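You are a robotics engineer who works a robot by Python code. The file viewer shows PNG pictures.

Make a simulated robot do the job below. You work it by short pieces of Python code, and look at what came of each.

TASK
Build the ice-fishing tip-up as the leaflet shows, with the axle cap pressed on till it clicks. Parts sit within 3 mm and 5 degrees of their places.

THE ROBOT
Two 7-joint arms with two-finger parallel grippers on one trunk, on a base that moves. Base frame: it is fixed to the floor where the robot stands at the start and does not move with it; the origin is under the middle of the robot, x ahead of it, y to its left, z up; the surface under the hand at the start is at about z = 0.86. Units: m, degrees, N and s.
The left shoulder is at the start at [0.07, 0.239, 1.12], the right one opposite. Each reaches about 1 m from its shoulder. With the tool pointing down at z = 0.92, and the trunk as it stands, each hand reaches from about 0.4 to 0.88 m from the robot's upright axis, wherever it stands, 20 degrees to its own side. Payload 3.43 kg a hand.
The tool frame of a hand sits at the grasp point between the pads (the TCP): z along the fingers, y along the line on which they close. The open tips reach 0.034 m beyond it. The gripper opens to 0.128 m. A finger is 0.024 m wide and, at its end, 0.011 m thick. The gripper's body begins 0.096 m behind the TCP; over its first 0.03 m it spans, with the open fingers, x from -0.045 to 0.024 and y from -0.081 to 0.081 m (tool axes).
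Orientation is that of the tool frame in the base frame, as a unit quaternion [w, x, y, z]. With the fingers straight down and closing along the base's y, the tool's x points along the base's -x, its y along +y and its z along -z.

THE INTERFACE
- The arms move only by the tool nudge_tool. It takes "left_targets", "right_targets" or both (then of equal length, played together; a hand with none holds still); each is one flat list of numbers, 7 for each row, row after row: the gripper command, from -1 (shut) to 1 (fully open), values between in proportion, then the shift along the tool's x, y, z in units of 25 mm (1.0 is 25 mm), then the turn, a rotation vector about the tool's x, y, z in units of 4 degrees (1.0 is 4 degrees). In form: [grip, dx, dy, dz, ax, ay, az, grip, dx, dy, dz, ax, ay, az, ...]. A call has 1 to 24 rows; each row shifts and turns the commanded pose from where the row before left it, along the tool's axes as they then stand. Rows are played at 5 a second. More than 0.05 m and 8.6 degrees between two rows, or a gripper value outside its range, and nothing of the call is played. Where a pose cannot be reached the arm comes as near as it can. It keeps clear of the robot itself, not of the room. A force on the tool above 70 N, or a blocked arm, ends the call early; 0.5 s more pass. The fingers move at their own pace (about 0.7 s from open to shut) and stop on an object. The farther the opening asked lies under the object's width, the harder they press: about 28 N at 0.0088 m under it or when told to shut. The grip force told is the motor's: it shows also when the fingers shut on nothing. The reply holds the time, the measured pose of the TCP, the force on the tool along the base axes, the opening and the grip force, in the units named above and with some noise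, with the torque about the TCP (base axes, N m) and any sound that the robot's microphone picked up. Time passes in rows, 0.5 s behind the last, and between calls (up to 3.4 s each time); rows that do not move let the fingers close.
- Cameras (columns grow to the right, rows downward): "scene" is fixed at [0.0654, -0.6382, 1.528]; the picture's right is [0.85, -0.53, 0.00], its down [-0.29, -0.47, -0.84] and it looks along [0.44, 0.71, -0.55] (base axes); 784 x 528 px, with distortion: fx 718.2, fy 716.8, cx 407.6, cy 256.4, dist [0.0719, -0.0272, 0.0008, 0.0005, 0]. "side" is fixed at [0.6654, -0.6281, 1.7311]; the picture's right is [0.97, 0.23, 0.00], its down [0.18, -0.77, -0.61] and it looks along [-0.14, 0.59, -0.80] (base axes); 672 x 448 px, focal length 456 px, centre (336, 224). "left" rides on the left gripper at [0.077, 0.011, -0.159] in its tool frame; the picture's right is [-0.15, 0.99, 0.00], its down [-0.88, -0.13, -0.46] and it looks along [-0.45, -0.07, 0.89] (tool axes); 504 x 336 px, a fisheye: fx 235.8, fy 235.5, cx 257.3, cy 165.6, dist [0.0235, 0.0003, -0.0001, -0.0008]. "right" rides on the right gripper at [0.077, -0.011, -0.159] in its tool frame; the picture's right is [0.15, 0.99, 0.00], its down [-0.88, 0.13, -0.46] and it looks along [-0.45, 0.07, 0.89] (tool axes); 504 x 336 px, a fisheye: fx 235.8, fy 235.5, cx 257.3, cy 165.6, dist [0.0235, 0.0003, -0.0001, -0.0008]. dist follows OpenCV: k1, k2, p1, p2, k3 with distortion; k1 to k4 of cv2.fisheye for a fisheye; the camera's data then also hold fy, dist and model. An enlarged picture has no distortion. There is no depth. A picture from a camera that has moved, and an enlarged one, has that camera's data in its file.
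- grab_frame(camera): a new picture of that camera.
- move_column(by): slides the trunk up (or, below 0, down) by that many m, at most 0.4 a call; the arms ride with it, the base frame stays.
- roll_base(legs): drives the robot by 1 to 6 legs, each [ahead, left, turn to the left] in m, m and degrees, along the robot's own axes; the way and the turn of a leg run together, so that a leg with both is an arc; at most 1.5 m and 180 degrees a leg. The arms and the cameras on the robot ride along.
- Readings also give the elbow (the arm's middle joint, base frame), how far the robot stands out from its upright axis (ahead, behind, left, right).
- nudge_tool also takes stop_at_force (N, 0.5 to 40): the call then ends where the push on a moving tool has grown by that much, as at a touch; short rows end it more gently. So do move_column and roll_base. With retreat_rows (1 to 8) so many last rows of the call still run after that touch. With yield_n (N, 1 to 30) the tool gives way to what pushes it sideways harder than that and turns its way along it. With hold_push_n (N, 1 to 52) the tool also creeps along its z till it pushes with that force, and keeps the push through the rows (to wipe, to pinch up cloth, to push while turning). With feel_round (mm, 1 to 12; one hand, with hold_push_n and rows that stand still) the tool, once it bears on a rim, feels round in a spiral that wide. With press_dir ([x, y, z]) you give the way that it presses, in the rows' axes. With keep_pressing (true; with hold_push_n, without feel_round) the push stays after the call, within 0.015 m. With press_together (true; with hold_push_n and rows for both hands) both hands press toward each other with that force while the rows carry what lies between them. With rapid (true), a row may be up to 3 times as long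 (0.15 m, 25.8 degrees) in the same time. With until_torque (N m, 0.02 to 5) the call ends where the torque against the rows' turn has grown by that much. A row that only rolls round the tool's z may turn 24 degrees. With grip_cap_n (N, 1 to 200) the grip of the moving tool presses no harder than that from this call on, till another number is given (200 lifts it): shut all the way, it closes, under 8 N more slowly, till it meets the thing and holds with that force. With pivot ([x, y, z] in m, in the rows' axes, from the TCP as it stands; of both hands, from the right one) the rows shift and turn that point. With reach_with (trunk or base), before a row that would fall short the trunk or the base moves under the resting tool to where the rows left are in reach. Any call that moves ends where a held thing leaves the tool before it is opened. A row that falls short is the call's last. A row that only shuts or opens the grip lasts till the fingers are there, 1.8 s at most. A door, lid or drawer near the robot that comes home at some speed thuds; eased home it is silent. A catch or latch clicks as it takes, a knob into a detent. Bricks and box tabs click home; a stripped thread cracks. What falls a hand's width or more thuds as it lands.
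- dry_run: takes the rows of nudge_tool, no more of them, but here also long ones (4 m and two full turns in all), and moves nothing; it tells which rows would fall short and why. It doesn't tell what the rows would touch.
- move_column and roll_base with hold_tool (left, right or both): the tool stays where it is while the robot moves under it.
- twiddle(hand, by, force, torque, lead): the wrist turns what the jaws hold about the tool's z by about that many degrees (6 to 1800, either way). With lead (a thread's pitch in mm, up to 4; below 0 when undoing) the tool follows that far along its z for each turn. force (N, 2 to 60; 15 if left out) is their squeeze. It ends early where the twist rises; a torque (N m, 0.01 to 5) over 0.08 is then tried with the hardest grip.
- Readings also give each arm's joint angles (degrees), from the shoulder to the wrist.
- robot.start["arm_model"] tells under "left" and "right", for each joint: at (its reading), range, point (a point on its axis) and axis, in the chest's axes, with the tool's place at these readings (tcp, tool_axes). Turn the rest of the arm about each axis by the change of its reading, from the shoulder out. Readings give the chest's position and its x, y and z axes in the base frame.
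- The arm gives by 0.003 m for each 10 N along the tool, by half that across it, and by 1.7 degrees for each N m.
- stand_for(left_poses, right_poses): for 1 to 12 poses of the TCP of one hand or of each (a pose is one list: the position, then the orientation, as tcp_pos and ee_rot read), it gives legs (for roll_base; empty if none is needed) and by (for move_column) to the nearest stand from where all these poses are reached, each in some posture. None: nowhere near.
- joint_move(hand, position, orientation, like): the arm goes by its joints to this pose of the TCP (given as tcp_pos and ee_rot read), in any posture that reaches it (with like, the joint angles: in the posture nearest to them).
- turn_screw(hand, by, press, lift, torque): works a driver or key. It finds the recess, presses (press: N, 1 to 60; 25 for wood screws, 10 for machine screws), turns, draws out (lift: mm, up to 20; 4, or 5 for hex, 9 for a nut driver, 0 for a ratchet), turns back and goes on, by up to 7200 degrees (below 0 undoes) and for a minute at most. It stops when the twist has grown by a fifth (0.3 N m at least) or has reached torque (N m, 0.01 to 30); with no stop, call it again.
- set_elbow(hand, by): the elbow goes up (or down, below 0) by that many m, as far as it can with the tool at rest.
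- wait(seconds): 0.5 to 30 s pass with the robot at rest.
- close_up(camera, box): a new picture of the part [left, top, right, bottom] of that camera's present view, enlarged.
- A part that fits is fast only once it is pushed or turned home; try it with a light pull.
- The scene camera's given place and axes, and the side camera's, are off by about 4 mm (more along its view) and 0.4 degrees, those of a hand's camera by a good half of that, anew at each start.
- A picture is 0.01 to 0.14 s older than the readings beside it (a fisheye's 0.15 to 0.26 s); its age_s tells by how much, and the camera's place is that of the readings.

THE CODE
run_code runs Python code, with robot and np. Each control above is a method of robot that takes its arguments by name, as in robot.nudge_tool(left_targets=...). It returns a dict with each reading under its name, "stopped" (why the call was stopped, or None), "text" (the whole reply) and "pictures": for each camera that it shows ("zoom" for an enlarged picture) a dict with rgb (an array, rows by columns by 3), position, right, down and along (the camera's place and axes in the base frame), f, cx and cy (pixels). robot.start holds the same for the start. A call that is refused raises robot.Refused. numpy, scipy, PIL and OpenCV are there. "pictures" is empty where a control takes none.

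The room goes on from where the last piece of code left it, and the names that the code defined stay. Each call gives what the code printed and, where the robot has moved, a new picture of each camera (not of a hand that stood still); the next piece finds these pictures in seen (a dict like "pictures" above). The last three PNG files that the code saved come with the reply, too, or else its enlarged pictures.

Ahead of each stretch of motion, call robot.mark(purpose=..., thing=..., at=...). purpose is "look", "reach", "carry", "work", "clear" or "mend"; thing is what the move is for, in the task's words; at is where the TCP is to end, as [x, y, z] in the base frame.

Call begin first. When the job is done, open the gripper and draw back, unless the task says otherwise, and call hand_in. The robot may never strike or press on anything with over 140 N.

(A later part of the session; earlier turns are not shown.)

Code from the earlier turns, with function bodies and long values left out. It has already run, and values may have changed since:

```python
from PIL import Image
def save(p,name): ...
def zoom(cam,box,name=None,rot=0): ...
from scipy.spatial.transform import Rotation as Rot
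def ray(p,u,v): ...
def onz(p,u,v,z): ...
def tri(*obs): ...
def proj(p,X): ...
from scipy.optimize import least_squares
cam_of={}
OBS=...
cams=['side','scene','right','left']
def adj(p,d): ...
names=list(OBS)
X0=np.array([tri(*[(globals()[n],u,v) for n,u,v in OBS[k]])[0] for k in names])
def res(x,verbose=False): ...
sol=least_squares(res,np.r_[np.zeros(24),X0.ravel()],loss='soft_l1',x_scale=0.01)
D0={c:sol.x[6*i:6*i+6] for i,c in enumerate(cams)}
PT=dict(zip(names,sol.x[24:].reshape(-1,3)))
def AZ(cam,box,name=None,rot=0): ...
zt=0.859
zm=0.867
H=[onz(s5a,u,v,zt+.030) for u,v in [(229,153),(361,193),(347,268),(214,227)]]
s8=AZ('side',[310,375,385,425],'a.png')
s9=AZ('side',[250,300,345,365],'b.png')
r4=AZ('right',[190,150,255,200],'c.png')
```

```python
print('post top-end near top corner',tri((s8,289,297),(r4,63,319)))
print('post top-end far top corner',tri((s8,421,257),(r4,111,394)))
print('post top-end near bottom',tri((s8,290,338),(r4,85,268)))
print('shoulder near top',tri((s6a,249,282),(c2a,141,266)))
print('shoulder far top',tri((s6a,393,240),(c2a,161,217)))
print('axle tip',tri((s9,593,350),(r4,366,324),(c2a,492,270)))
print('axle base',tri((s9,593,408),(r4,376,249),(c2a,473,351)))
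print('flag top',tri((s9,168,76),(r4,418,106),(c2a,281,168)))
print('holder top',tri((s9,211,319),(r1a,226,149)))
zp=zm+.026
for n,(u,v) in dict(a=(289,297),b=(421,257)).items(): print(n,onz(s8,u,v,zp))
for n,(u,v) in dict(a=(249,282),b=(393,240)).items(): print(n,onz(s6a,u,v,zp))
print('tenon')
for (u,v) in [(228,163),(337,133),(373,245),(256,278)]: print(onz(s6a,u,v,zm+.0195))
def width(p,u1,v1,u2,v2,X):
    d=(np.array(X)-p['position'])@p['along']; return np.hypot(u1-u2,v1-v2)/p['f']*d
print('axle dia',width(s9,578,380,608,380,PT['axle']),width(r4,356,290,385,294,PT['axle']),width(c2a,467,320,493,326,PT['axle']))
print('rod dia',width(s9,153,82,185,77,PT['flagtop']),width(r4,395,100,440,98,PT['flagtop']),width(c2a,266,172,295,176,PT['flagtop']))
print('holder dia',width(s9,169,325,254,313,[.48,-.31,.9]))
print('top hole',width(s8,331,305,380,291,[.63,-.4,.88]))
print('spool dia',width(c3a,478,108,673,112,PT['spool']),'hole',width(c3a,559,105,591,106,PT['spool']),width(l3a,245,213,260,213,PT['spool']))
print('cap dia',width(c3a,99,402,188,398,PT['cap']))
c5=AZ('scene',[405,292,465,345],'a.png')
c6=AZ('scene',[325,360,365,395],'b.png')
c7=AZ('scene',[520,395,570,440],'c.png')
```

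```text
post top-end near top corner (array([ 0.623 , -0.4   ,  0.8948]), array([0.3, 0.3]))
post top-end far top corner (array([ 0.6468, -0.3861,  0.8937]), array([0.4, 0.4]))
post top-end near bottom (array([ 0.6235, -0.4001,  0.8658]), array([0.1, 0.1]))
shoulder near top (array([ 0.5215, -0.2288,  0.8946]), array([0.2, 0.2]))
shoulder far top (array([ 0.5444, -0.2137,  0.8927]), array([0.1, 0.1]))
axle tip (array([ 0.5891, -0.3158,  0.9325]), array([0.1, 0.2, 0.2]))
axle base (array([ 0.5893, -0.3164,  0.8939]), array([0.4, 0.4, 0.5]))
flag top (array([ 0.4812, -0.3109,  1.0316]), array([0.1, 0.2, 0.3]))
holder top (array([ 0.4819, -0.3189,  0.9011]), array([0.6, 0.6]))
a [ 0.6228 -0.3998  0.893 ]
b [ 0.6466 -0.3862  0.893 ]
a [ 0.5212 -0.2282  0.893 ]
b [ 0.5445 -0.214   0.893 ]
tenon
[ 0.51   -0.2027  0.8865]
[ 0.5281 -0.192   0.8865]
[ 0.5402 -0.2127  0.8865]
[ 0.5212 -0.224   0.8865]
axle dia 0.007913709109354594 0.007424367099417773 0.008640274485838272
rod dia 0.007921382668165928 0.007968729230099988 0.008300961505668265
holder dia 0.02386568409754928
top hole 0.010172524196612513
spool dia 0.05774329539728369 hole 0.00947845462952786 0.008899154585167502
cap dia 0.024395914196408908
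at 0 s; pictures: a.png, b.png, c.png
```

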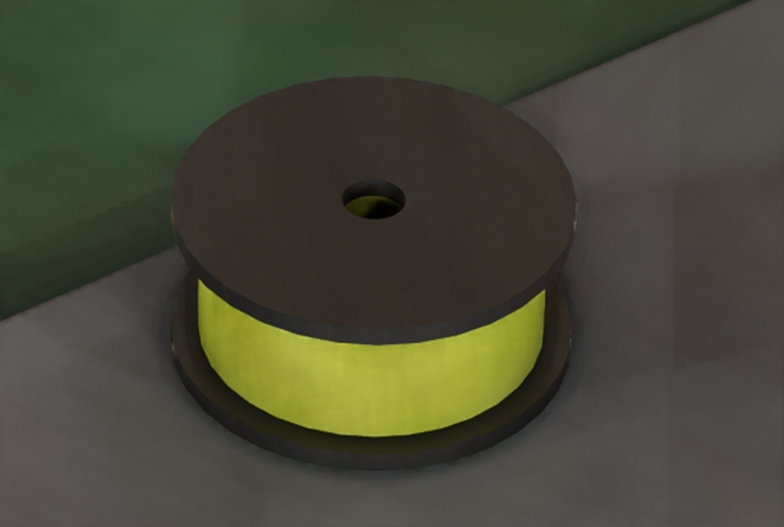

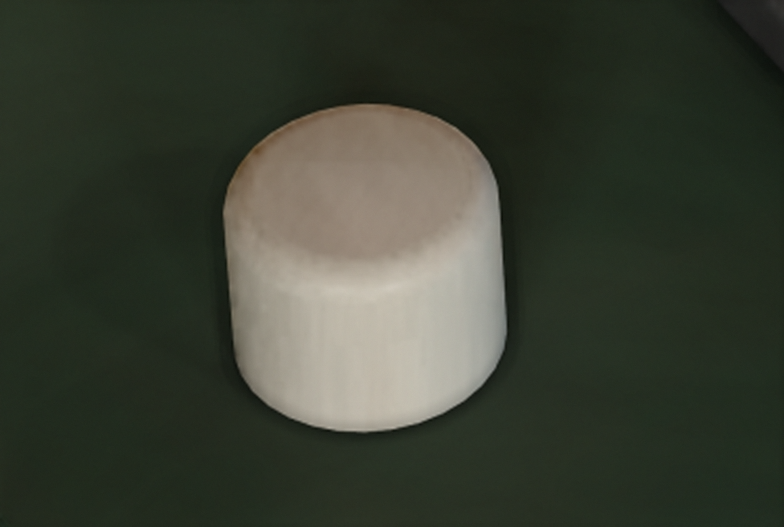

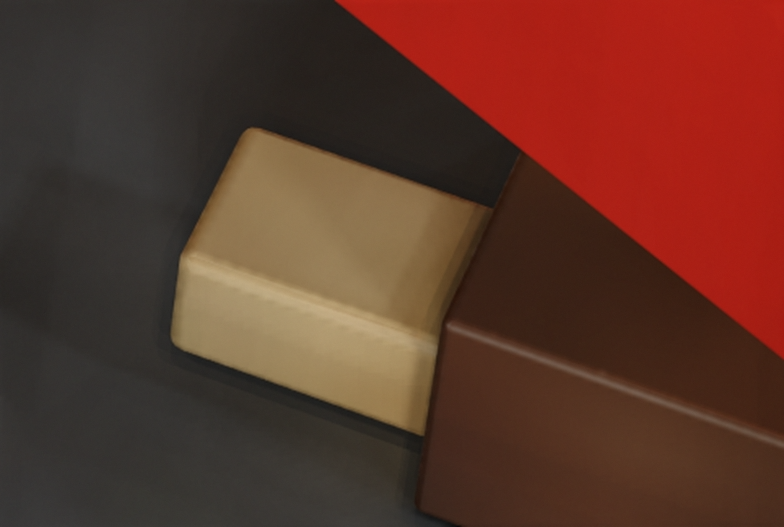

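```python
P0={c:adj(robot.start['pictures'][c],D0[c]) for c in cams}
print('table corners',[onz(P0['side'],u,v,zt) for u,v in [(196,395),(313,80),(501,300),(499,447)]], onz(P0['right'],197,43,zt),onz(P0['scene'],170,208,zt))
b1=AZ('right',[255,0,410,70],'a.png')
b2=AZ('side',[100,260,260,420],'b.png')
def Rq(q): return Rot.from_quat([q[1],q[2],q[3],q[0]]).as_matrix()
def qR(R):
    q=Rot.from_matrix(R).as_quat(); return [q[3],q[0],q[1],q[2]]
def hd(a): return np.array([np.cos(np.radians(a)),np.sin(np.radians(a)),0.])
UP=np.array([0,0,1.])
def Rtool(head,tilt=0):
    # tool x heading 'head'; tilt>0: the fingers point toward that heading (camera goes on top)
    h=hd(head);t=np.radians(tilt)
    z=-UP*np.cos(t)+h*np.sin(t); x=h*np.cos(t)+UP*np.sin(t)
    return np.c_[x,np.cross(z,x),z]
def pose(p,R): return [float(a) for a in list(p)+qR(R)]
C=np.array([0.575,-0.09,0.])
Rp=[pose([0.8391,-0.1835,0.897],Rtool(83.5)),pose([0.594,-0.123,0.905],Rtool(120)),pose([0.62,-0.37,0.897],Rtool(120.6,55)),pose([0.568,-0.078,1.08],Rtool(120,-35)),pose([0.481,-0.311,1.02],Rtool(91)),pose([0.575,-0.09,1.25],Rtool(30))]
Lp=[pose([0.4728,0.182,0.897],Rtool(210)),pose([0.575,-0.09,0.905],Rtool(210)),pose([0.5236,0.0174,0.903],Rtool(300)),pose([0.365,-0.006,0.895],Rtool(300)),pose([0.55,-0.047,1.007],Rtool(300,90))]
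r=robot.stand_for(left_poses=Lp,right_poses=Rp);print(r['text'])
for p in Rp: print('R',robot.stand_for(right_poses=[p])['text'])
for p in Lp: print('L',robot.stand_for(left_poses=[p])['text'])
```

```text
table corners [array([ 0.3496, -0.4309,  0.859 ]), array([0.3074, 0.5637, 0.859 ]), array([ 0.9016, -0.0954,  0.859 ]), array([ 0.9032, -0.3907,  0.859 ])] [ 0.3406 -0.4273  0.859 ] [0.3117 0.5717 0.859 ]
legs: [[0.0, -0.075, 0.0], [0.0, 0.0, 15.0]]
by: 0.0
R legs: [[0.0, 0.0, 60.0]]
by: 0.0
R legs: []
by: 0.0
R legs: [[0.0, -0.15, 0.0], [0.0, 0.0, 15.0]]
by: 0.0
R legs: []
by: 0.0
R legs: []
by: 0.0
R legs: []
by: 0.1
L legs: []
by: 0.0
L legs: []
by: 0.0
L legs: []
by: 0.0
L legs: []
by: 0.0
L legs: []
by: 0.0
at 0 s; pictures: scene, side, a.png, b.png
```

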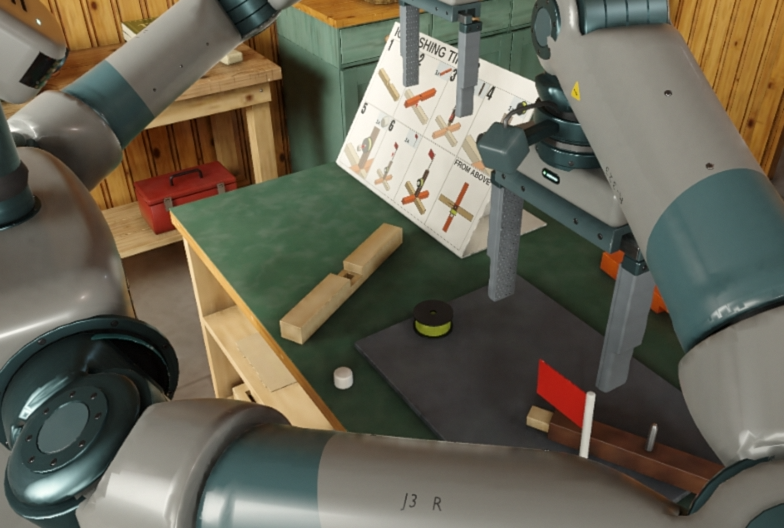

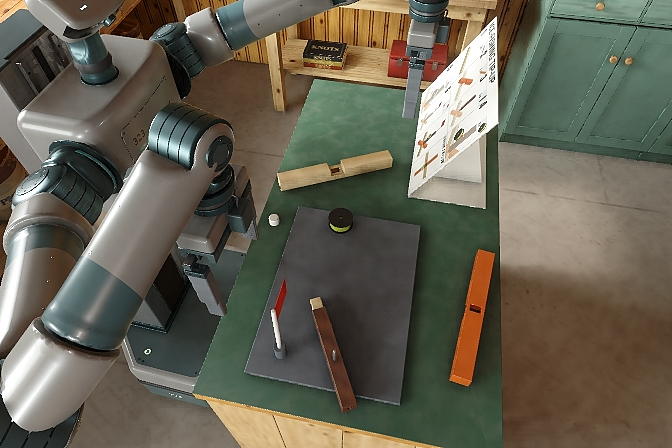

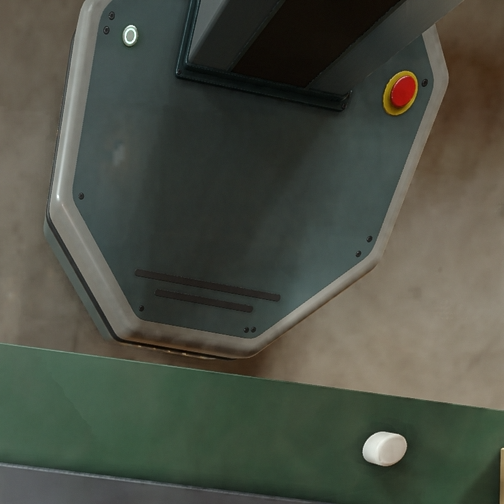

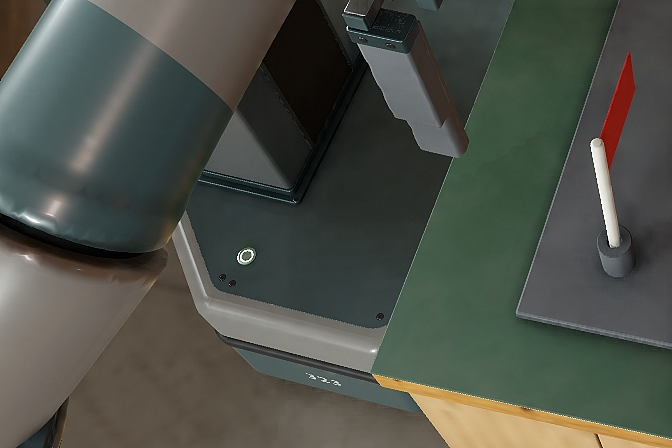

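```python
print(tri((b1,130,35),(b2,246,256)),tri((b1,81,196),(b2,380,316)))
zb=tri((b1,81,196),(b2,380,316))[0][2]-0.03
for u,v in [(46,215),(118,342),(255,359),(380,262),(448,75)]: print(onz(b1,u,v,zb))
AM=robot.start['arm_model']
def fk(side,q,full=False):
    m=AM[side];T=np.eye(4);pts=[];axs=[]
    for i in range(7):
        a=np.array(m['axis'][i]);a=a/np.linalg.norm(a);p=np.array(m['point'][i])
        pts.append(T[:3,:3]@p+T[:3,3]);axs.append(T[:3,:3]@a)
        R=Rot.from_rotvec(a*np.radians(q[i]-m['at'][i])).as_matrix();M=np.eye(4);M[:3,:3]=R;M[:3,3]=p-R@p;T=T@M
    p=T[:3,:3]@m['tcp']+T[:3,3];R=T[:3,:3]@np.array(m['tool_axes']).T
    return (p,R,np.array(pts),np.array(axs)) if full else (p,R)
def ik(side,p,R,q0,base=(0,0,0,0),w=0.02):
    B=Rot.from_euler('z',base[2],degrees=True).as_matrix();o=np.array([base[0],base[1],1.1193+base[3]])+B@[0.006,0,0]
    pc=B.T@(np.array(p)-o);Rc=B.T@R;rg=np.array(AM[side]['range']);mid=rg.mean(1);half=(rg[:,1]-rg[:,0])/2
    def f(q):
        P,Q=fk(side,q)
        return np.r_[(P-pc)*100,Rot.from_matrix(Q@Rc.T).as_rotvec()*20,w*((q-mid)/half)**3]
    s=least_squares(f,np.clip(q0,rg[:,0]+.1,rg[:,1]-.1),bounds=(rg[:,0],rg[:,1]),x_scale=30,max_nfev=60)
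    P,Q,pts,_=fk(side,s.x,True)
    return s.x,np.linalg.norm(P-pc)*1000,np.degrees(Rot.from_matrix(Q@Rc.T).magnitude()),B@pts[3]+o
for base in [(0,-0.075,15,0),(0.0,-0.12,15,0.0),(0.0,-0.12,15,0.08),(0.0,-0.10,20,0.05)]:
    print(base)
    for side,PP in (('right',Rp),('left',Lp)):
        q=np.array(AM[side]['at'])
        for p in PP:
            q,e,er,el=ik(side,p[:3],Rq(p[3:]),q,base); print(side,q.round(0),round(e,1),round(er,1),el.round(2))
```

```text
(array([-0.0846, -0.1992,  0.2529]), array([1., 1.])) (array([ 0.103 , -0.2303,  0.2568]), array([0.8, 0.8]))
[ 0.129  -0.2784  0.2268]
[ 0.2878 -0.1198  0.2268]
[0.2777 0.1297 0.2268]
[0.1087 0.2856 0.2268]
[-0.1225  0.2803  0.2268]
(0, -0.075, 15, 0)
right [ 92.  30. -92.  53. -88.  90. -46.] 0.0 0.0 [ 0.55 -0.36  1.13]
right [ 102.   41. -103.  111.  -83.   82.  -37.] 0.0 0.0 [ 0.52 -0.45  1.19]
right [  81.   71.  -92.   76.  -36.   92. -104.] 0.0 0.0 [ 0.4  -0.62  1.09]
right [ 125.   17. -111.  106.  -74.  105.  -26.] 0.0 0.0 [ 0.49 -0.29  1.35]
right [118.  71. -97. 133. -70.  98. -13.] 0.0 0.0 [ 0.38 -0.63  1.2 ]
right [ 134.   29. -101.   86.  -53.  104.   42.] 0.0 0.0 [ 0.45 -0.39  1.39]
left [ 96.  34. -96. 116. -86.  86. -83.] 0.0 0.0 [0.31 0.48 1.16]
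left [ 99.  -5. -98.  81. -80.  82. -80.] 0.0 0.0 [0.43 0.21 1.18]
left [ 102.   10. -102.  101.  -80.   78.   14.] 0.0 0.0 [0.4  0.33 1.2 ]
left [ 104.    9. -101.  128.  -84.   75.   42.] 0.0 0.0 [0.4  0.32 1.22]
left [  52.   28.  -61.  121. -126.   23.    9.] 0.0 0.0 [0.27 0.43 0.89]
(0.0, -0.12, 15, 0.0)
right [ 91.  25. -92.  49. -88.  90. -44.] 0.0 0.0 [ 0.56 -0.37  1.13]
right [ 101.   35. -103.  108.  -83.   81.  -34.] 0.0 0.0 [ 0.54 -0.45  1.19]
right [ 78.  69. -87.  81. -38.  88. -99.] 0.0 0.0 [ 0.41 -0.66  1.08]
right [ 125.   11. -112.  100.  -73.  104.  -27.] 0.0 0.0 [ 0.49 -0.29  1.36]
right [ 125.   63. -107.  133.  -69.   91.   -9.] 0.0 0.0 [ 0.41 -0.64  1.24]
right [ 136.   23. -106.   82.  -49.  100.   41.] 0.0 0.0 [ 0.45 -0.39  1.41]
left [ 96.  39. -96. 116. -87.  86. -89.] 0.0 0.0 [0.28 0.46 1.16]
left [ 100.   -0. -100.   85.  -79.   81.  -81.] 0.0 0.0 [0.42 0.21 1.19]
left [ 102.   16. -103.  104.  -81.   78.   11.] 0.0 0.0 [0.38 0.32 1.2 ]
left [ 103.   16. -102.  131.  -85.   76.   38.] 0.0 0.0 [0.38 0.32 1.21]
left [  56.   36.  -66.  121. -117.   15.    5.] 0.0 0.0 [0.25 0.43 0.93]
(0.0, -0.12, 15, 0.08)
right [ 84.  24. -89.  48. -93.  85. -45.] 0.0 0.0 [ 0.56 -0.37  1.16]
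right [  93.   35. -104.  107.  -91.   77.  -33.] 0.0 0.0 [ 0.54 -0.45  1.21]
right [  69.   66.  -86.   76.  -39.   84. -106.] 0.0 0.0 [ 0.41 -0.65  1.13]
right [ 115.   12. -110.  104.  -81.  105.  -20.] 0.0 0.0 [ 0.52 -0.28  1.37]
right [ 108.   65. -101.  136.  -81.   88.   -6.] 0.0 0.0 [ 0.42 -0.64  1.26]
right [ 129.   27. -104.   92.  -55.   94.   47.] 0.0 0.0 [ 0.48 -0.41  1.45]
left [ 88.  39. -99. 115. -95.  82. -89.] 0.0 0.0 [0.28 0.46 1.19]
left [ 89.   0. -99.  85. -90.  81. -80.] 0.0 0.0 [0.43 0.21 1.19]
left [  93.   15. -103.  103.  -90.   77.   12.] 0.0 0.0 [0.39 0.32 1.21]
left [  92.   16. -106.  130.  -98.   77.   40.] 0.0 0.0 [0.39 0.32 1.21]
left [  49.   36.  -69.  116. -101.   10.  -20.] 0.0 0.0 [0.22 0.42 0.97]
(0.0, -0.1, 20, 0.05)
right [ 86.  36. -89.  58. -92.  88. -41.] 0.0 0.0 [ 0.57 -0.39  1.15]
right [  95.   45. -101.  114.  -90.   81.  -32.] 0.0 0.0 [ 0.55 -0.45  1.19]
right [  73.   76.  -90.   80.  -37.   86. -107.] 0.0 0.0 [ 0.41 -0.64  1.13]
right [ 121.   19. -114.  110.  -76.  103.  -20.] 0.0 0.0 [ 0.53 -0.28  1.38]
right [ 114.   76. -100.  138.  -76.   95.   -8.] 0.0 0.0 [ 0.41 -0.64  1.22]
right [ 133.   34. -105.   95.  -54.   98.   48.] 0.0 0.0 [ 0.48 -0.41  1.42]
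left [  93.   30. -100.  112.  -90.   81.  -89.] 0.0 0.0 [0.28 0.46 1.19]
left [ 92.  -9. -98.  78. -86.  82. -84.] 0.0 0.0 [0.41 0.2  1.18]
left [  96.    7. -102.   98.  -86.   78.   10.] 0.0 0.0 [0.38 0.32 1.21]
left [  97.    8. -104.  126.  -92.   76.   38.] 0.0 0.0 [0.38 0.32 1.21]
left [  55.   28.  -73.  114. -111.   12.   -7.] 0.0 0.0 [0.23 0.43 0.95]
at 0 s; pictures: none, as the robot has not moved
```

```python
def row(pa,Ra,pb,Rb,g):
    return [float(g)]+list(map(float,Ra.T@(np.array(pb)-pa)/0.025))+list(map(float,np.degrees(Rot.from_matrix(Ra.T@Rb).as_rotvec())/4))
def gw(w): return float(np.clip(w/0.064-1,-1,1))
def longrows(p0,R0,W):
    out=[];p=np.array(p0);R=R0
    for (pb,Rb,w) in W:
        out+=row(p,R,np.array(pb),Rb,gw(w));p=np.array(pb);R=Rb
    return out
st=robot.start
base=(-0.005,-0.11,15,0.06)
def emu(W,base=base):
    B=Rot.from_euler('z',base[2],degrees=True).as_matrix();o=np.array([base[0],base[1],base[3]])
    return [(B.T@(np.array(p)-o),B.T@R,w) for p,R,w in W]
def plan(a=105,C=np.array([0.58,-0.09,0]),phi=66):
    A=hd(a);z=lambda h:np.array([0,0,h]);t=hd(120.6);E=np.array([0.6347,-0.393,0])
    Rs=Rtool(a,phi-90);ps=C+0.013*A+z(1.082)
    Rh=Rtool(a+180,90)
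    L=[([0.4728,0.182,0.897],Rtool(210),.036),(C+z(.905),Rtool(a+90),.036),([0.5236,0.0174,0.97],Rtool(a+180),.08),([0.5236,0.0174,0.903],Rtool(a+180),.058)]
    Rr=[([0.6,-0.25,1.1],Rtool(130),.07),([0.8391,-0.1835,0.897],Rtool(83.5),.036),([0.75,-0.25,0.97],Rtool(90),.036),([0.75,-0.25,0.97],Rtool(90),.036)]
    wait=(C+0.25*A+z(1.007),Rh,.058)
    L+=[wait]*5
    Rr+=[Rr[-1],(C-.038*A+z(.905),Rtool(a),.036),(E+.015*t+z(.894),Rtool(120.6,phi),.028),(ps+z(.04),Rs,.028),(ps,Rs,.028)]
    L+=[(C+0.11*A+z(1.007),Rh,.058),(C+0.05*A+z(1.007),Rh,.058),(C+0.05*A+z(1.007),Rh,.075),(C+0.12*A+z(1.007),Rh,.075),([0.365,-0.006,0.94],Rtool(a+180),.05),([0.365,-0.006,0.895],Rtool(a+180),.024),(C+0.12*A+z(1.007),Rh,.024),(C+0.075*A+z(1.007),Rh,.024)]
    Rr+=[(ps,Rs,.028)]*8
    return L,Rr
L,Rr=plan()
try:
    r=robot.dry_run(left_targets=longrows(st['left_tcp_pos'],Rq(st['left_ee_rot']),emu(L)),right_targets=longrows(st['right_tcp_pos'],Rq(st['right_ee_rot']),emu(Rr)))
    print(r['text']);print([k for k in r])
except robot.Refused as e: print('refused',e)
```

```text
every row is in reach
['stopped', 'text', 'every row is in reach', 'pictures']
at 0 s; pictures: scene, side
```

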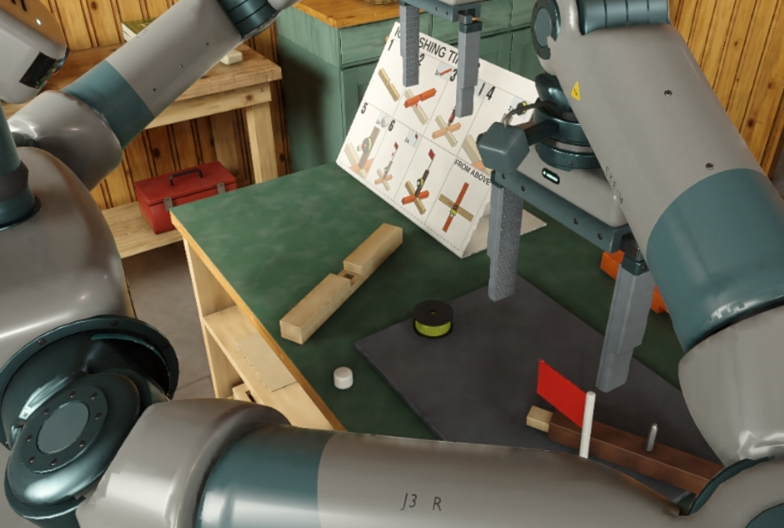

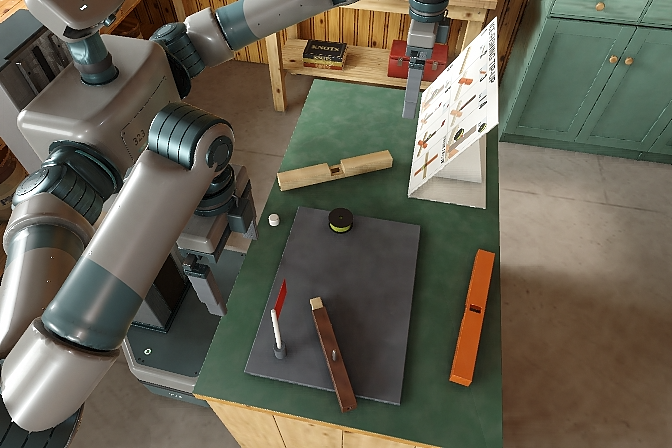

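```python
def dr(L,Rr,base):
    kw={}
    if L: kw['left_targets']=longrows(st['left_tcp_pos'],Rq(st['left_ee_rot']),emu(L,base))
    if Rr: kw['right_targets']=longrows(st['right_tcp_pos'],Rq(st['right_ee_rot']),emu(Rr,base))
    try: return robot.dry_run(**kw)['text']
    except robot.Refused as e: return 'refused '+str(e)
for b in [(-0.005,-0.11,15,0.0),(-0.005,-0.11,15,0.1),(-0.005,-0.09,12,0.0)]:
    L,Rr=plan();print(b,dr(L,Rr,b))
b=(-0.005,-0.11,15,0.0)
for dz in [0.02,0.04,0.06,0.09]:
    L,Rr=plan();L=L[:11];Rr=Rr[:11];L[-1]=(L[-1][0]+[0,0,dz],L[-1][1],L[-1][2]);print('up',dz,dr(L,Rr,b))
for dd in [0.03,0.06,0.1]:
    L,Rr=plan();L=L[:15];Rr=Rr[:15]
    for i in (-1,-2): L[i]=(np.array(L[i][0])+dd*hd(15),L[i][1],L[i][2])
    print('cap nearer',dd,dr(L,Rr,b))
for tau in [0,20]:
  for b in [(-0.005,-0.11,15,0.0),(-0.005,-0.11,15,0.08)]:
    L,Rr=plan();Rr=Rr[:9]+[(Rr[8][0]+[0,0,.07],Rr[8][1],.05),([0.481,-0.311,1.1],Rtool(91,tau),.03),([0.481,-0.311,1.02],Rtool(91,tau),.008),([0.481,-0.311,1.08],Rtool(91,tau),.008),([0.58,-0.09,1.27],Rtool(15,tau),.008),([0.58,-0.09,1.21],Rtool(15,tau),.008),([0.58,-0.09,1.30],Rtool(15,tau),.04)]
    print('flag',tau,b,dr(None,Rr,b))
```

```text
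(-0.005, -0.11, 15, 0.0) every row is in reach
(-0.005, -0.11, 15, 0.1) every row is in reach
(-0.005, -0.09, 12, 0.0) every row is in reach
up 0.02 every row is in reach
up 0.04 every row is in reach
up 0.06 every row is in reach
up 0.09 every row is in reach
cap nearer 0.03 every row is in reach
cap nearer 0.06 every row is in reach
cap nearer 0.1 every row is in reach
flag 0 (-0.005, -0.11, 15, 0.0) every row is in reach
flag 0 (-0.005, -0.11, 15, 0.08) every row is in reach
flag 20 (-0.005, -0.11, 15, 0.0) every row is in reach
flag 20 (-0.005, -0.11, 15, 0.08) every row is in reach
at 0 s; pictures: scene, side
```

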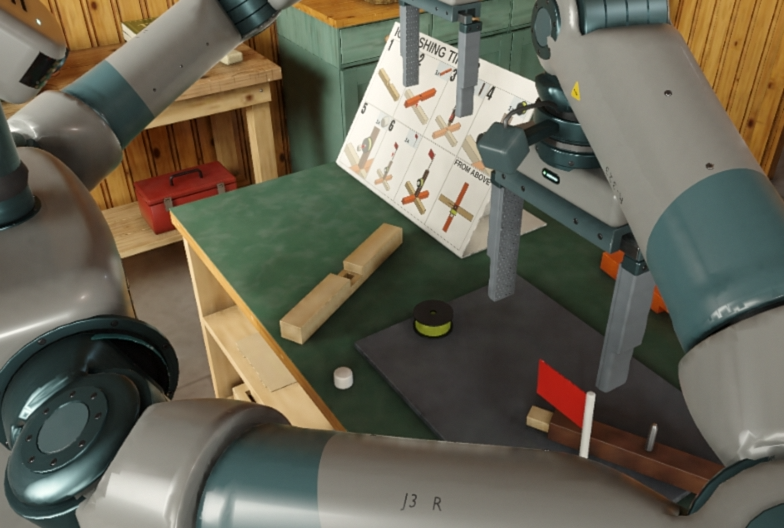

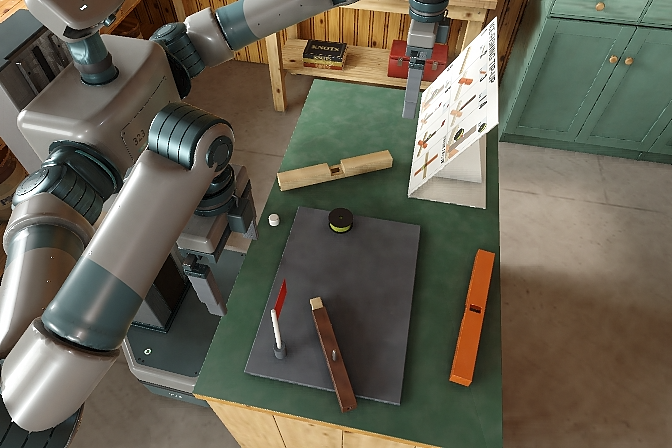

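```python
last={}
def show(r,sides=('left','right')):
    global last
    last=r
    print('stopped:',r['stopped'])
    for s in sides:
        if s+'_tcp_pos' in r:
            R=Rq(r[s+'_ee_rot'])
            print(s,'p',np.array(r[s+'_tcp_pos']),'z',R[:,2],'x',R[:,0],'w',r[s+'_width'],'gf',r[s+'_grip_force'],'F',r[s+'_ft_force'],'T',r[s+'_torque'],'q',r[s+'_joint angles'],'el',r[s+'_elbow'])
robot.mark(purpose='reach',thing='pale cross bar',at=[0.567,0.236,1.163])
r=robot.roll_base(legs=[[-0.015,-0.11,15]])
print(r['text']);last=r
```

```text
t: 2.0
left_tcp_pos: [0.5667, 0.2354, 1.1637]
left_ee_rot: [0.0, -0.13, 0.992, 0.001]
left_ft_force: [0.4, 0.4, 0.4]
left_torque: [0.01, 0.0, 0.02]
left_width: 0.1279
left_grip_force: 0.1
left_joint angles: [108.7, 29.0, -75.7, 79.8, -76.8, 115.3, -124.2]
left_elbow: [0.313, 0.4079, 1.2513]
right_tcp_pos: [0.4909, -0.2919, 1.1557]
right_ee_rot: [-0.002, -0.13, 0.992, 0.001]
right_ft_force: [0.3, 0.7, 0.1]
right_torque: [-0.01, -0.01, 0.01]
right_width: 0.128
right_grip_force: 0.0
right_joint angles: [113.3, 56.0, -70.8, 119.2, -57.2, 115.2, -107.0]
right_elbow: [0.4485, -0.59, 1.2341]
trunk travel left (down, up): [-0.6, 0.34]
robot x, y, heading: [-0.0006, -0.1119, 14.7]
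stands out: [0.694, 0.299, 0.501, 0.656]
chest position: [0.0039, -0.1108, 1.1191]
chest axes: [[0.9663, 0.2574, -0.0041], [-0.2574, 0.9663, 0.0004], [0.004, 0.0006, 1.0]]
at 2 s; pictures: scene, right, left, side
```

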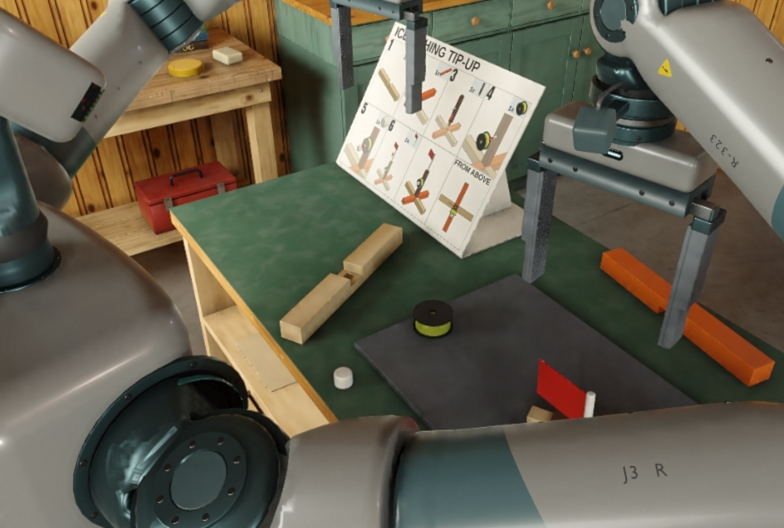

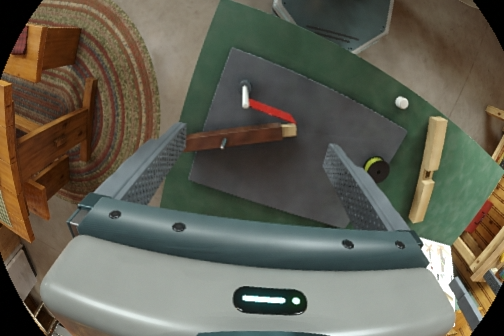

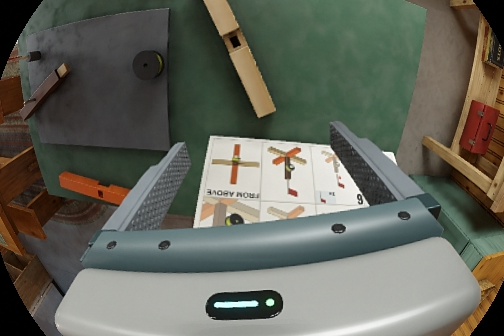

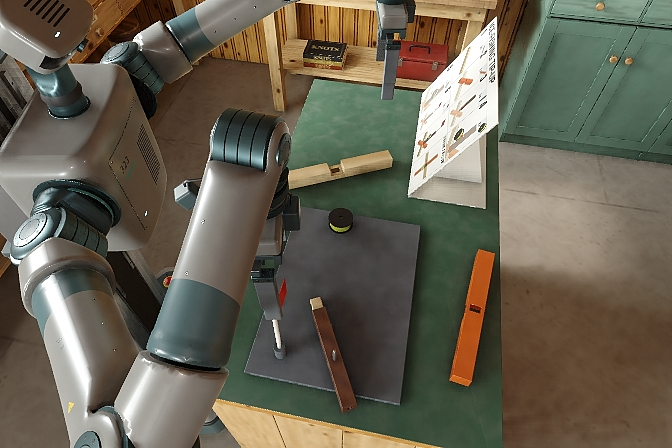

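```python
from PIL import ImageDraw
def Mcam(p): return np.c_[p['right'],p['down'],p['along']]
DC={c:np.r_[Mcam(robot.start['pictures'][c]).T@D0[c][:3],Mcam(robot.start['pictures'][c]).T@D0[c][3:]] for c in cams}
LOG=[]
def Z(cam,box,name=None,rot=0):
    full=robot.grab_frame(camera=cam)['pictures'][cam]
    p=zoom(cam,box,name,rot); p['cam']=cam; p['M']=Mcam(full); return p
def cal(p,DCx=None):
    d=(DCx or DC)[p['cam']];M=p['M'];return adj(p,np.r_[M@d[:3],M@d[3:]])
def full(cam):
    p=robot.grab_frame(camera=cam)['pictures'][cam];p['cam']=cam;p['M']=Mcam(p);return p
def Zat(cam,X,size,name=None):
    # zoom on the world point X, 'size' metres across
    f=cal(full(cam));u,v=proj(f,X)[0];d=np.linalg.norm(np.array(X)-f['position']);h=size/d*f['f']/2
    H,W=f['rgb'].shape[:2];hv=h if cam in('left','right') else h*H/W
    return Z(cam,[max(0,u-h),max(0,v-hv),min(W,u+h),min(H,v+hv)],name)
def overlay(p,name,pts=(),segs=(),scale=1):
    q=cal(p);im=Image.fromarray(p['rgb']);im=im.resize((im.width*scale,im.height*scale),Image.BICUBIC);d=ImageDraw.Draw(im)
    for X in pts:
        u,v=(proj(q,X)[0])*scale;d.line([u-4,v,u+4,v],fill=(0,255,255));d.line([u,v-4,u,v+4],fill=(0,255,255))
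    for a,b in segs:
        d.line(list((proj(q,np.array([a,b]))*scale).ravel()),fill=(0,255,255))
    im.save(name)
zoom('scene',[375,20,550,180],'a.png')
l5=Zat('left',[0.53,0.21,0.889],0.2);overlay(l5,'b.png',PT.values())
r5=Zat('right',[0.55,-0.29,0.9],0.26);overlay(r5,'c.png',PT.values())
print(DC)
```

```text
{'side': array([-0.0007, -0.0016,  0.0015,  0.0014,  0.001 , -0.0007]), 'scene': array([ 0.0022,  0.0004, -0.004 , -0.0113,  0.0055,  0.0068]), 'right': array([ 0.001 , -0.0007, -0.0001,  0.0015,  0.0011, -0.0004]), 'left': array([-0.0004,  0.0012,  0.0009, -0.0008, -0.0004, -0.0026])}
at 2 s; pictures: a.png, b.png, c.png
```

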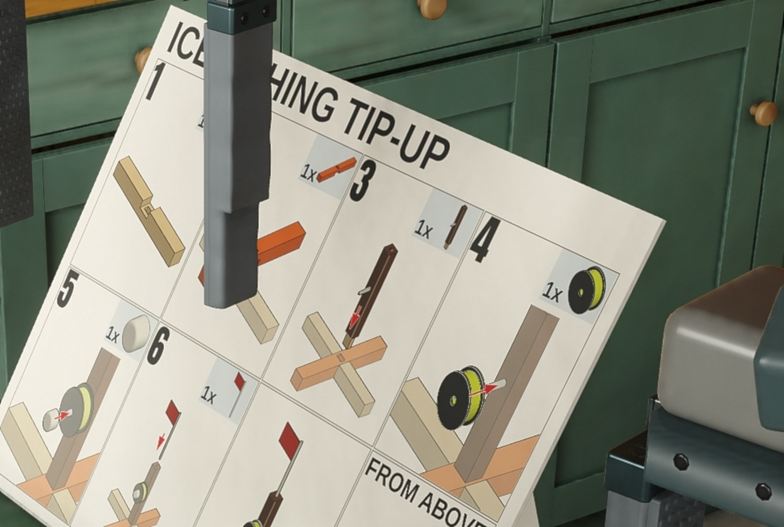

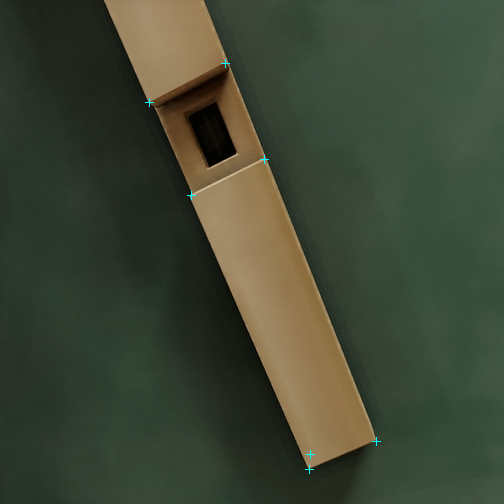

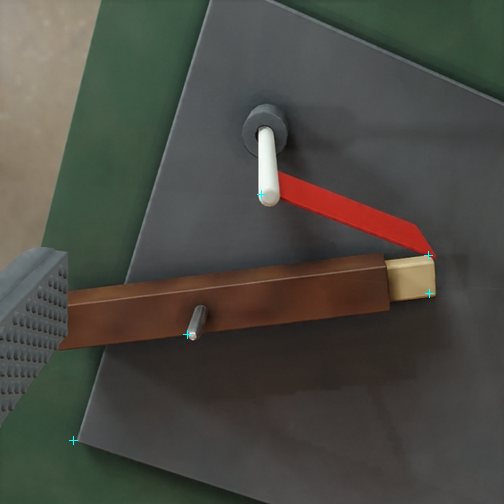

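```python
for cam in ('right','left'):
    A_=[]
    for i in range(6):
        r=robot.grab_frame(camera=cam);p=r['pictures'][cam];A_.append(np.r_[p['position'],p['along'],p['right']])
    print(np.array(A_))
print(r['text'])
print(r5['position'],r5['along'],r5['right'],r5['M'])
```

```text
[[ 0.4201 -0.3219  1.3155  0.4154  0.1824 -0.8912 -0.3955  0.9184  0.0036]
 [ 0.4201 -0.3219  1.3155  0.4154  0.1824 -0.8912 -0.3955  0.9184  0.0036]
 [ 0.4201 -0.3219  1.3155  0.4154  0.1824 -0.8912 -0.3955  0.9184  0.0036]
 [ 0.4201 -0.3219  1.3155  0.4154  0.1824 -0.8912 -0.3955  0.9184  0.0036]
 [ 0.4201 -0.3219  1.3155  0.4154  0.1824 -0.8912 -0.3955  0.9184  0.0036]
 [ 0.4201 -0.3219  1.3155  0.4154  0.1824 -0.8912 -0.3955  0.9184  0.0036]]
[[ 0.4904  0.2252  1.3232  0.4506  0.0519 -0.8912 -0.1122  0.9937  0.0012]
 [ 0.4904  0.2252  1.3232  0.4506  0.0519 -0.8912 -0.1122  0.9937  0.0012]
 [ 0.4904  0.2252  1.3232  0.4506  0.0519 -0.8912 -0.1122  0.9937  0.0012]
 [ 0.4904  0.2252  1.3232  0.4506  0.0519 -0.8912 -0.1122  0.9937  0.0012]
 [ 0.4904  0.2252  1.3232  0.4506  0.0519 -0.8912 -0.1122  0.9937  0.0012]
 [ 0.4904  0.2252  1.3232  0.4506  0.0519 -0.8912 -0.1122  0.9937  0.0012]]
taken
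[ 0.4201 -0.3219  1.3155] [ 0.4154  0.1824 -0.8912] [-0.3955  0.9184  0.0036] [[-0.3955  0.8192  0.4154]
 [ 0.9184  0.3511  0.1824]
 [ 0.0036  0.4536 -0.8912]]
at 2 s; pictures: none, as the robot has not moved
```

```python
from scipy.interpolate import BSpline
def meas(s,r=None):
    r=r or last; return np.array(r[s+'_tcp_pos'],float),Rq(r[s+'_ee_rot'])
cmd={s:meas(s) for s in ('left','right')}
grip={'left':1.0,'right':1.0}
def path(p0,R0,W,v=0.035,w=6.5,ramp=(3,4),n=None):
    P=np.array([p0]+[np.array(a[0],float) for a in W]);Rs=[R0]+[a[1] for a in W];m=len(P);k=min(2,m-1)
    kn=np.r_[[0]*k,np.linspace(0,1,m-k+1),[1]*k];u=np.linspace(0,1,401)
    B=BSpline(kn,np.eye(m),k)(u);cum=np.cumsum(B[:,::-1],1)[:,::-1]
    rv=[Rot.from_matrix(Rs[i-1].T@Rs[i]).as_rotvec() for i in range(1,m)]
    Q=Rot.from_matrix(np.repeat(R0[None],len(u),0))
    for i in range(1,m): Q=Q*Rot.from_rotvec(cum[:,i:i+1]*rv[i-1])
    X=B@P
    dl=np.maximum(np.linalg.norm(np.diff(X,axis=0),axis=1)/v,np.degrees((Q[:-1].inv()*Q[1:]).magnitude())/w)+1e-9
    S=np.r_[0,np.cumsum(dl)]
    def prof(N):
        i=np.arange(N)+.5;return np.minimum(1,np.minimum(i/max(ramp[0],1e-6),(N-i)/max(ramp[1],1e-6)))
    N=n or 1
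    while not n and prof(N).sum()<S[-1]: N+=1
    s=np.cumsum(prof(N));s=s/s[-1]*S[-1];ui=np.interp(s,S,u);ui[-1]=1
    Bi=BSpline(kn,np.eye(m),k)(ui);ci=np.cumsum(Bi[:,::-1],1)[:,::-1];Qi=Rot.from_matrix(np.repeat(R0[None],N,0))
    for i in range(1,m): Qi=Qi*Rot.from_rotvec(ci[:,i:i+1]*rv[i-1])
    return list(zip(Bi@P,Qi.as_matrix()))
def torows(s,T,g,start=None):
    p,R=start or cmd[s];out=[]
    g=[g]*len(T) if np.isscalar(g) else g
    for (pb,Rb),gi in zip(T,g):
        out.append(row(p,R,pb,Rb,gi));p,R=pb,Rb
    return out
def play(s,T,g=None,**kw):
    g=grip[s] if g is None else g
    rows=torows(s,T,g);nc=-(-len(rows)//24);per=-(-len(rows)//nc)
    for i in range(0,len(rows),per):
        ch=rows[i:i+per]
        r=robot.nudge_tool(**{s+'_targets':sum(ch,[])},**kw)
        grip[s]=ch[-1][0]
        if r['stopped']:
            cmd[s]=meas(s,r);break
        cmd[s]=T[i+len(ch)-1]
    show(r,(s,));p,R=meas(s,r)
    print('   err mm',(p-T[-1][0])*1000,'deg',np.degrees(Rot.from_matrix(R@T[-1][1].T).as_rotvec()).round(2),'rows',len(rows))
    extra=[l for l in r['text'].split('\n') if not l.startswith(('left_','right_','t:','trunk tr','robot x','stands','chest'))]
    if extra: print('   ',extra)
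    return r
def go(s,W,g=None,kw={},**pk):
    return play(s,path(*cmd[s],W,**pk),g,**kw)
def hold(s,g,n=1,**kw): return play(s,[cmd[s]]*n,g,**kw)
V=lambda *a:np.array(a,float)
zz=lambda h:V(0,0,h)
pc=V(0.4728,0.182,0);pa=30.0
print(np.degrees(np.arctan2(*((PT['P3']+PT['P4']-PT['P1']-PT['P2'])[1::-1]))))
gp=pc+0.035*hd(pa)+zz(0.897);Rg=Rtool(pa+180)
robot.mark(purpose='reach',thing='pale cross bar',at=list(gp))
r=go('left',[(gp+zz(0.10),Rg),(gp,Rg)],gw(0.066),ramp=(3,5))
```

```text
29.973892122506264
stopped: None
left p [0.5017 0.1975 0.9077] z [-0.0124  0.0153 -0.9998] x [-0.8678 -0.4969  0.0031] w 0.0667 gf 2.3 F [-3.1, 2.5, 23.3] T [0.62, 0.54, 0.08] q [96.9, 37.5, -95.3, 109.4, -85.1, 88.3, -93.6] el [0.2877, 0.4588, 1.1618]
   err mm [-1.4109 -2.     10.7   ] deg [ 0.88  0.71 -0.2 ] rows 12
    ["left joints allow a turn about the tool's z of: [70.0, -260.0]"]
at 5 s; pictures: scene, left, side
```

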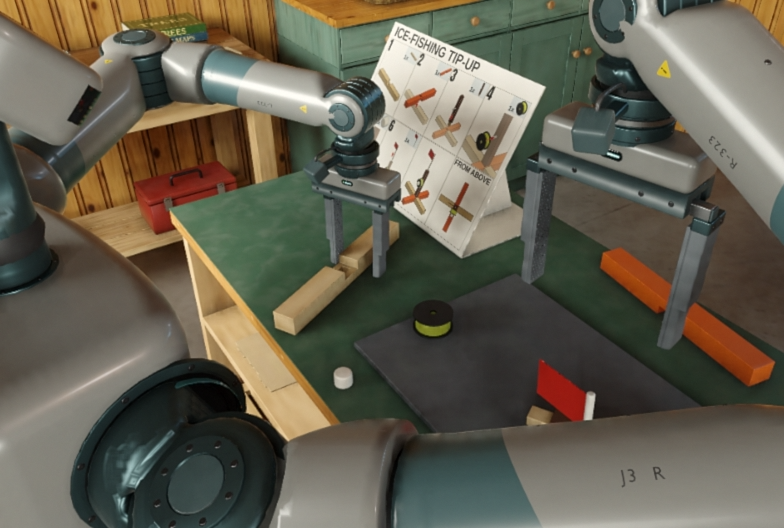

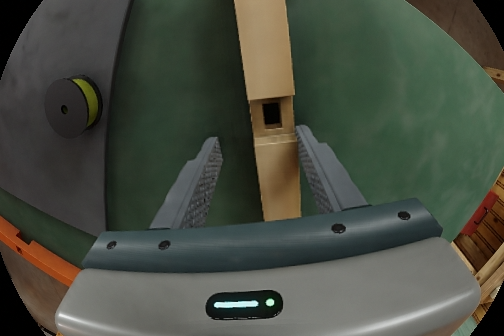

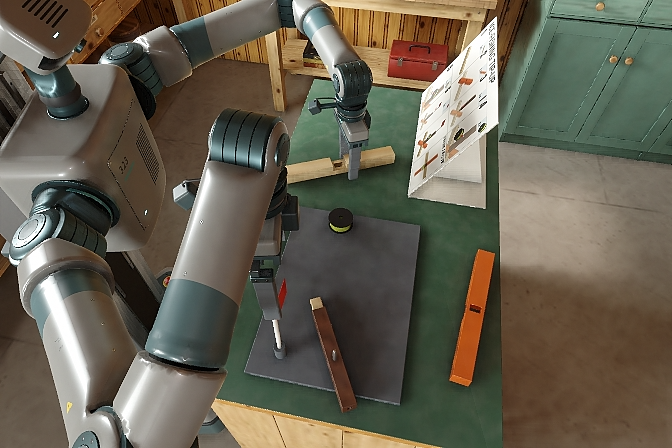

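```python
c8=Z('scene',[260,170,420,345]);overlay(c8,'a.png',PT.values())
s10=Z('side',[280,100,410,200]);overlay(s10,'b.png',PT.values())
l6=Z('left',[190,70,360,230]);overlay(l6,'c.png',PT.values())
print(last['text'])
```

```text
t: 4.9
left_tcp_pos: [0.5017, 0.1975, 0.9077]
left_ee_rot: [-0.004, -0.257, 0.966, 0.009]
left_ft_force: [-3.1, 2.5, 23.3]
left_torque: [0.62, 0.54, 0.08]
left_width: 0.0667
left_grip_force: 2.3
left_joint angles: [96.9, 37.5, -95.3, 109.4, -85.1, 88.3, -93.6]
left_elbow: [0.2877, 0.4588, 1.1618]
right_tcp_pos: [0.4895, -0.2923, 1.1559]
right_ee_rot: [-0.002, -0.13, 0.992, 0.001]
right_ft_force: [-0.1, 0.0, -0.6]
right_torque: [0.01, 0.02, 0.0]
right_width: 0.128
right_grip_force: 0.1
right_joint angles: [113.3, 55.9, -70.8, 118.9, -57.3, 115.2, -107.1]
right_elbow: [0.4476, -0.5889, 1.2332]
left joints allow a turn about the tool's z of: [70.0, -260.0]
trunk travel left (down, up): [-0.6, 0.34]
robot x, y, heading: [-0.0007, -0.1119, 14.7]
stands out: [0.617, 0.299, 0.544, 0.656]
chest position: [0.0021, -0.1113, 1.1191]
chest axes: [[0.9663, 0.2576, -0.0019], [-0.2576, 0.9663, 0.0008], [0.0021, -0.0002, 1.0]]
at 5 s; pictures: a.png, b.png, c.png
```

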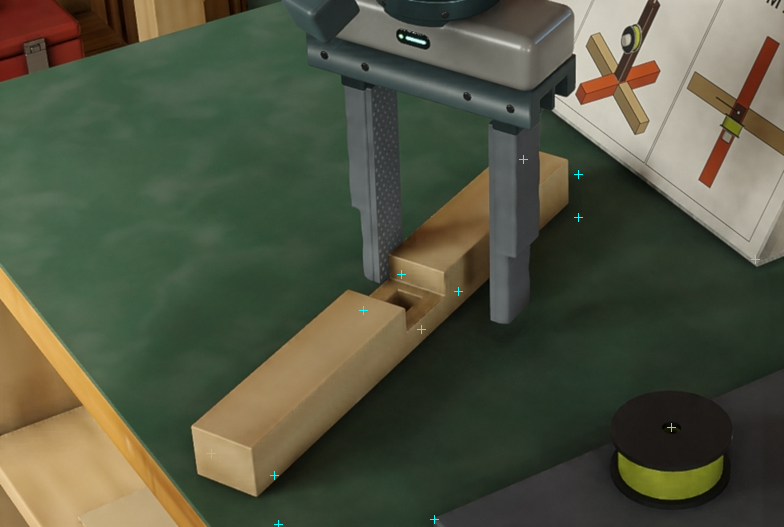

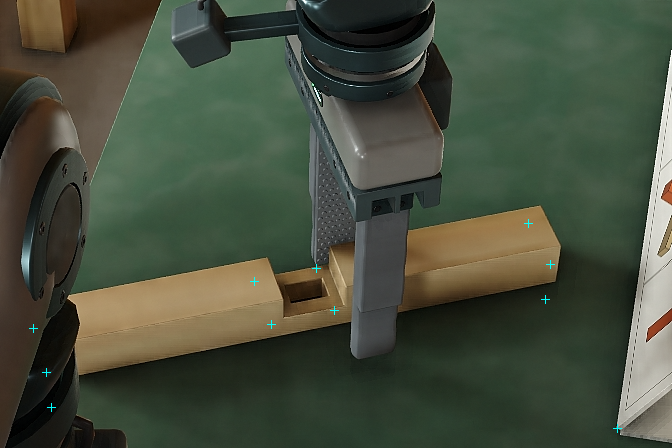

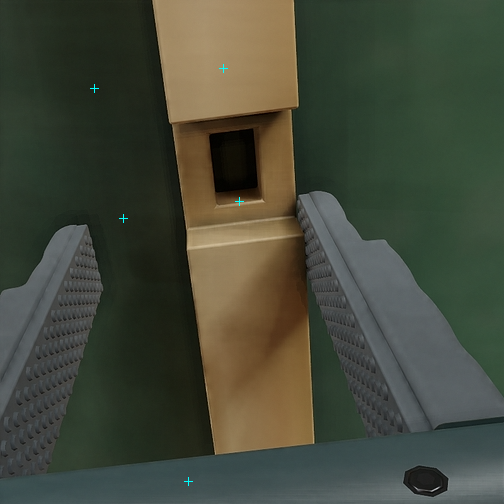

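```python
T=path(V(0.5667,0.2354,1.1637),Rq([0.0,-0.13,0.992,0.001]),[(gp+zz(0.10),Rg),(gp,Rg)],ramp=(3,5))
for p,R in T: print(p,R[:,2],R[:,0])
print(np.array(torows('left',T,0.03,start=(V(0.5667,0.2354,1.1637),Rq([0.0,-0.13,0.992,0.001])))).round(2))
q=cal(c8);print('scene',[onz(q,u,v,0.8885) for u,v in [(192,427),(253,447),(568,160),(348,290),(405,308),(390,258),(444,271)]])
q=cal(s10);print('side',[onz(q,u,v,0.8885) for u,v in [(541,207),(560,246),(268,258),(283,302)]])
q=cal(l6);print('left',[onz(q,u,v,0.8885) for u,v in [(169,123),(298,107),(188,251),(304,236)]])
print('finger',tri((cal(c8),381,281),(cal(l6),299,196)))
l7=Z('left',[275,110,335,170],'a.png');c9=Z('scene',[320,245,365,285],'b.png');s11=Z('side',[325,150,365,180],'c.png')
```

```text
[0.5647 0.2343 1.1584] [-0.0003  0.0019 -1.    ] [-0.964  -0.2657 -0.0003]
[0.5587 0.2309 1.1424] [-0.0003  0.0017 -1.    ] [-0.9572 -0.2894 -0.0003]
[0.5492 0.2255 1.1156] [-0.0002  0.0014 -1.    ] [-0.945  -0.3269 -0.0002]
[0.5384 0.2194 1.083 ] [-0.0002  0.0011 -1.    ] [-0.9296 -0.3687 -0.0002]
[0.5285 0.2139 1.0502] [-0.0002  0.0008 -1.    ] [-0.9137 -0.4063 -0.0002]
[0.5198 0.2089 1.0169] [-0.0001  0.0005 -1.    ] [-0.8984 -0.4392 -0.0001]
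[0.5124 0.2047 0.9831] [-0.0001  0.0003 -1.    ] [-0.8846 -0.4664 -0.0001]
[0.5073 0.2018 0.9524] [-0.      0.0001 -1.    ] [-0.8745 -0.4851 -0.    ]
[0.5045 0.2003 0.9283] [-0.  0. -1.] [-0.8689 -0.4949 -0.    ]
[0.5034 0.1997 0.9109] [-0.  0. -1.] [-0.8666 -0.4989 -0.    ]
[0.5031 0.1995 0.9005] [-0.  0. -1.] [-0.8661 -0.4999 -0.    ]
[0.5031 0.1995 0.897 ] [ 0. -0. -1.] [-0.866 -0.5    0.   ]
[[ 0.03  0.09 -0.02  0.21  0.    0.   -0.12]
 [ 0.03  0.27 -0.07  0.64  0.    0.   -0.35]
 [ 0.03  0.43 -0.1   1.07  0.    0.   -0.57]
 [ 0.03  0.49 -0.09  1.3   0.    0.   -0.64]
 [ 0.03  0.45 -0.06  1.32  0.    0.   -0.58]
 [ 0.03  0.4  -0.04  1.33  0.    0.   -0.52]
 [ 0.03  0.34 -0.02  1.35  0.    0.   -0.44]
 [ 0.03  0.24 -0.01  1.23  0.    0.   -0.3 ]
 [ 0.03  0.13 -0.    0.97  0.    0.   -0.16]
 [ 0.03  0.05  0.    0.69  0.    0.   -0.07]
 [ 0.03  0.01  0.    0.42  0.    0.   -0.02]
 [ 0.03  0.    0.    0.14  0.    0.   -0.  ]]
scene [array([0.3345, 0.146 , 0.8885]), array([0.3527, 0.1165, 0.8885]), array([0.6145, 0.2578, 0.8885]), array([0.4494, 0.2087, 0.8885]), array([0.4668, 0.1784, 0.8885]), array([0.4818, 0.2234, 0.8885]), array([0.5001, 0.1972, 0.8885])]
side [array([0.5984, 0.2883, 0.8885]), array([0.6146, 0.2581, 0.8885]), array([0.4502, 0.2085, 0.8885]), array([0.4671, 0.1758, 0.8885])]
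left [array([0.4663, 0.1792, 0.8885]), array([0.4493, 0.2109, 0.8885]), array([0.5002, 0.1981, 0.8885]), array([0.4829, 0.2292, 0.8885])]
finger (array([0.4761, 0.2263, 0.8739]), array([0.8, 0.8]))
at 5 s; pictures: a.png, b.png, c.png
```

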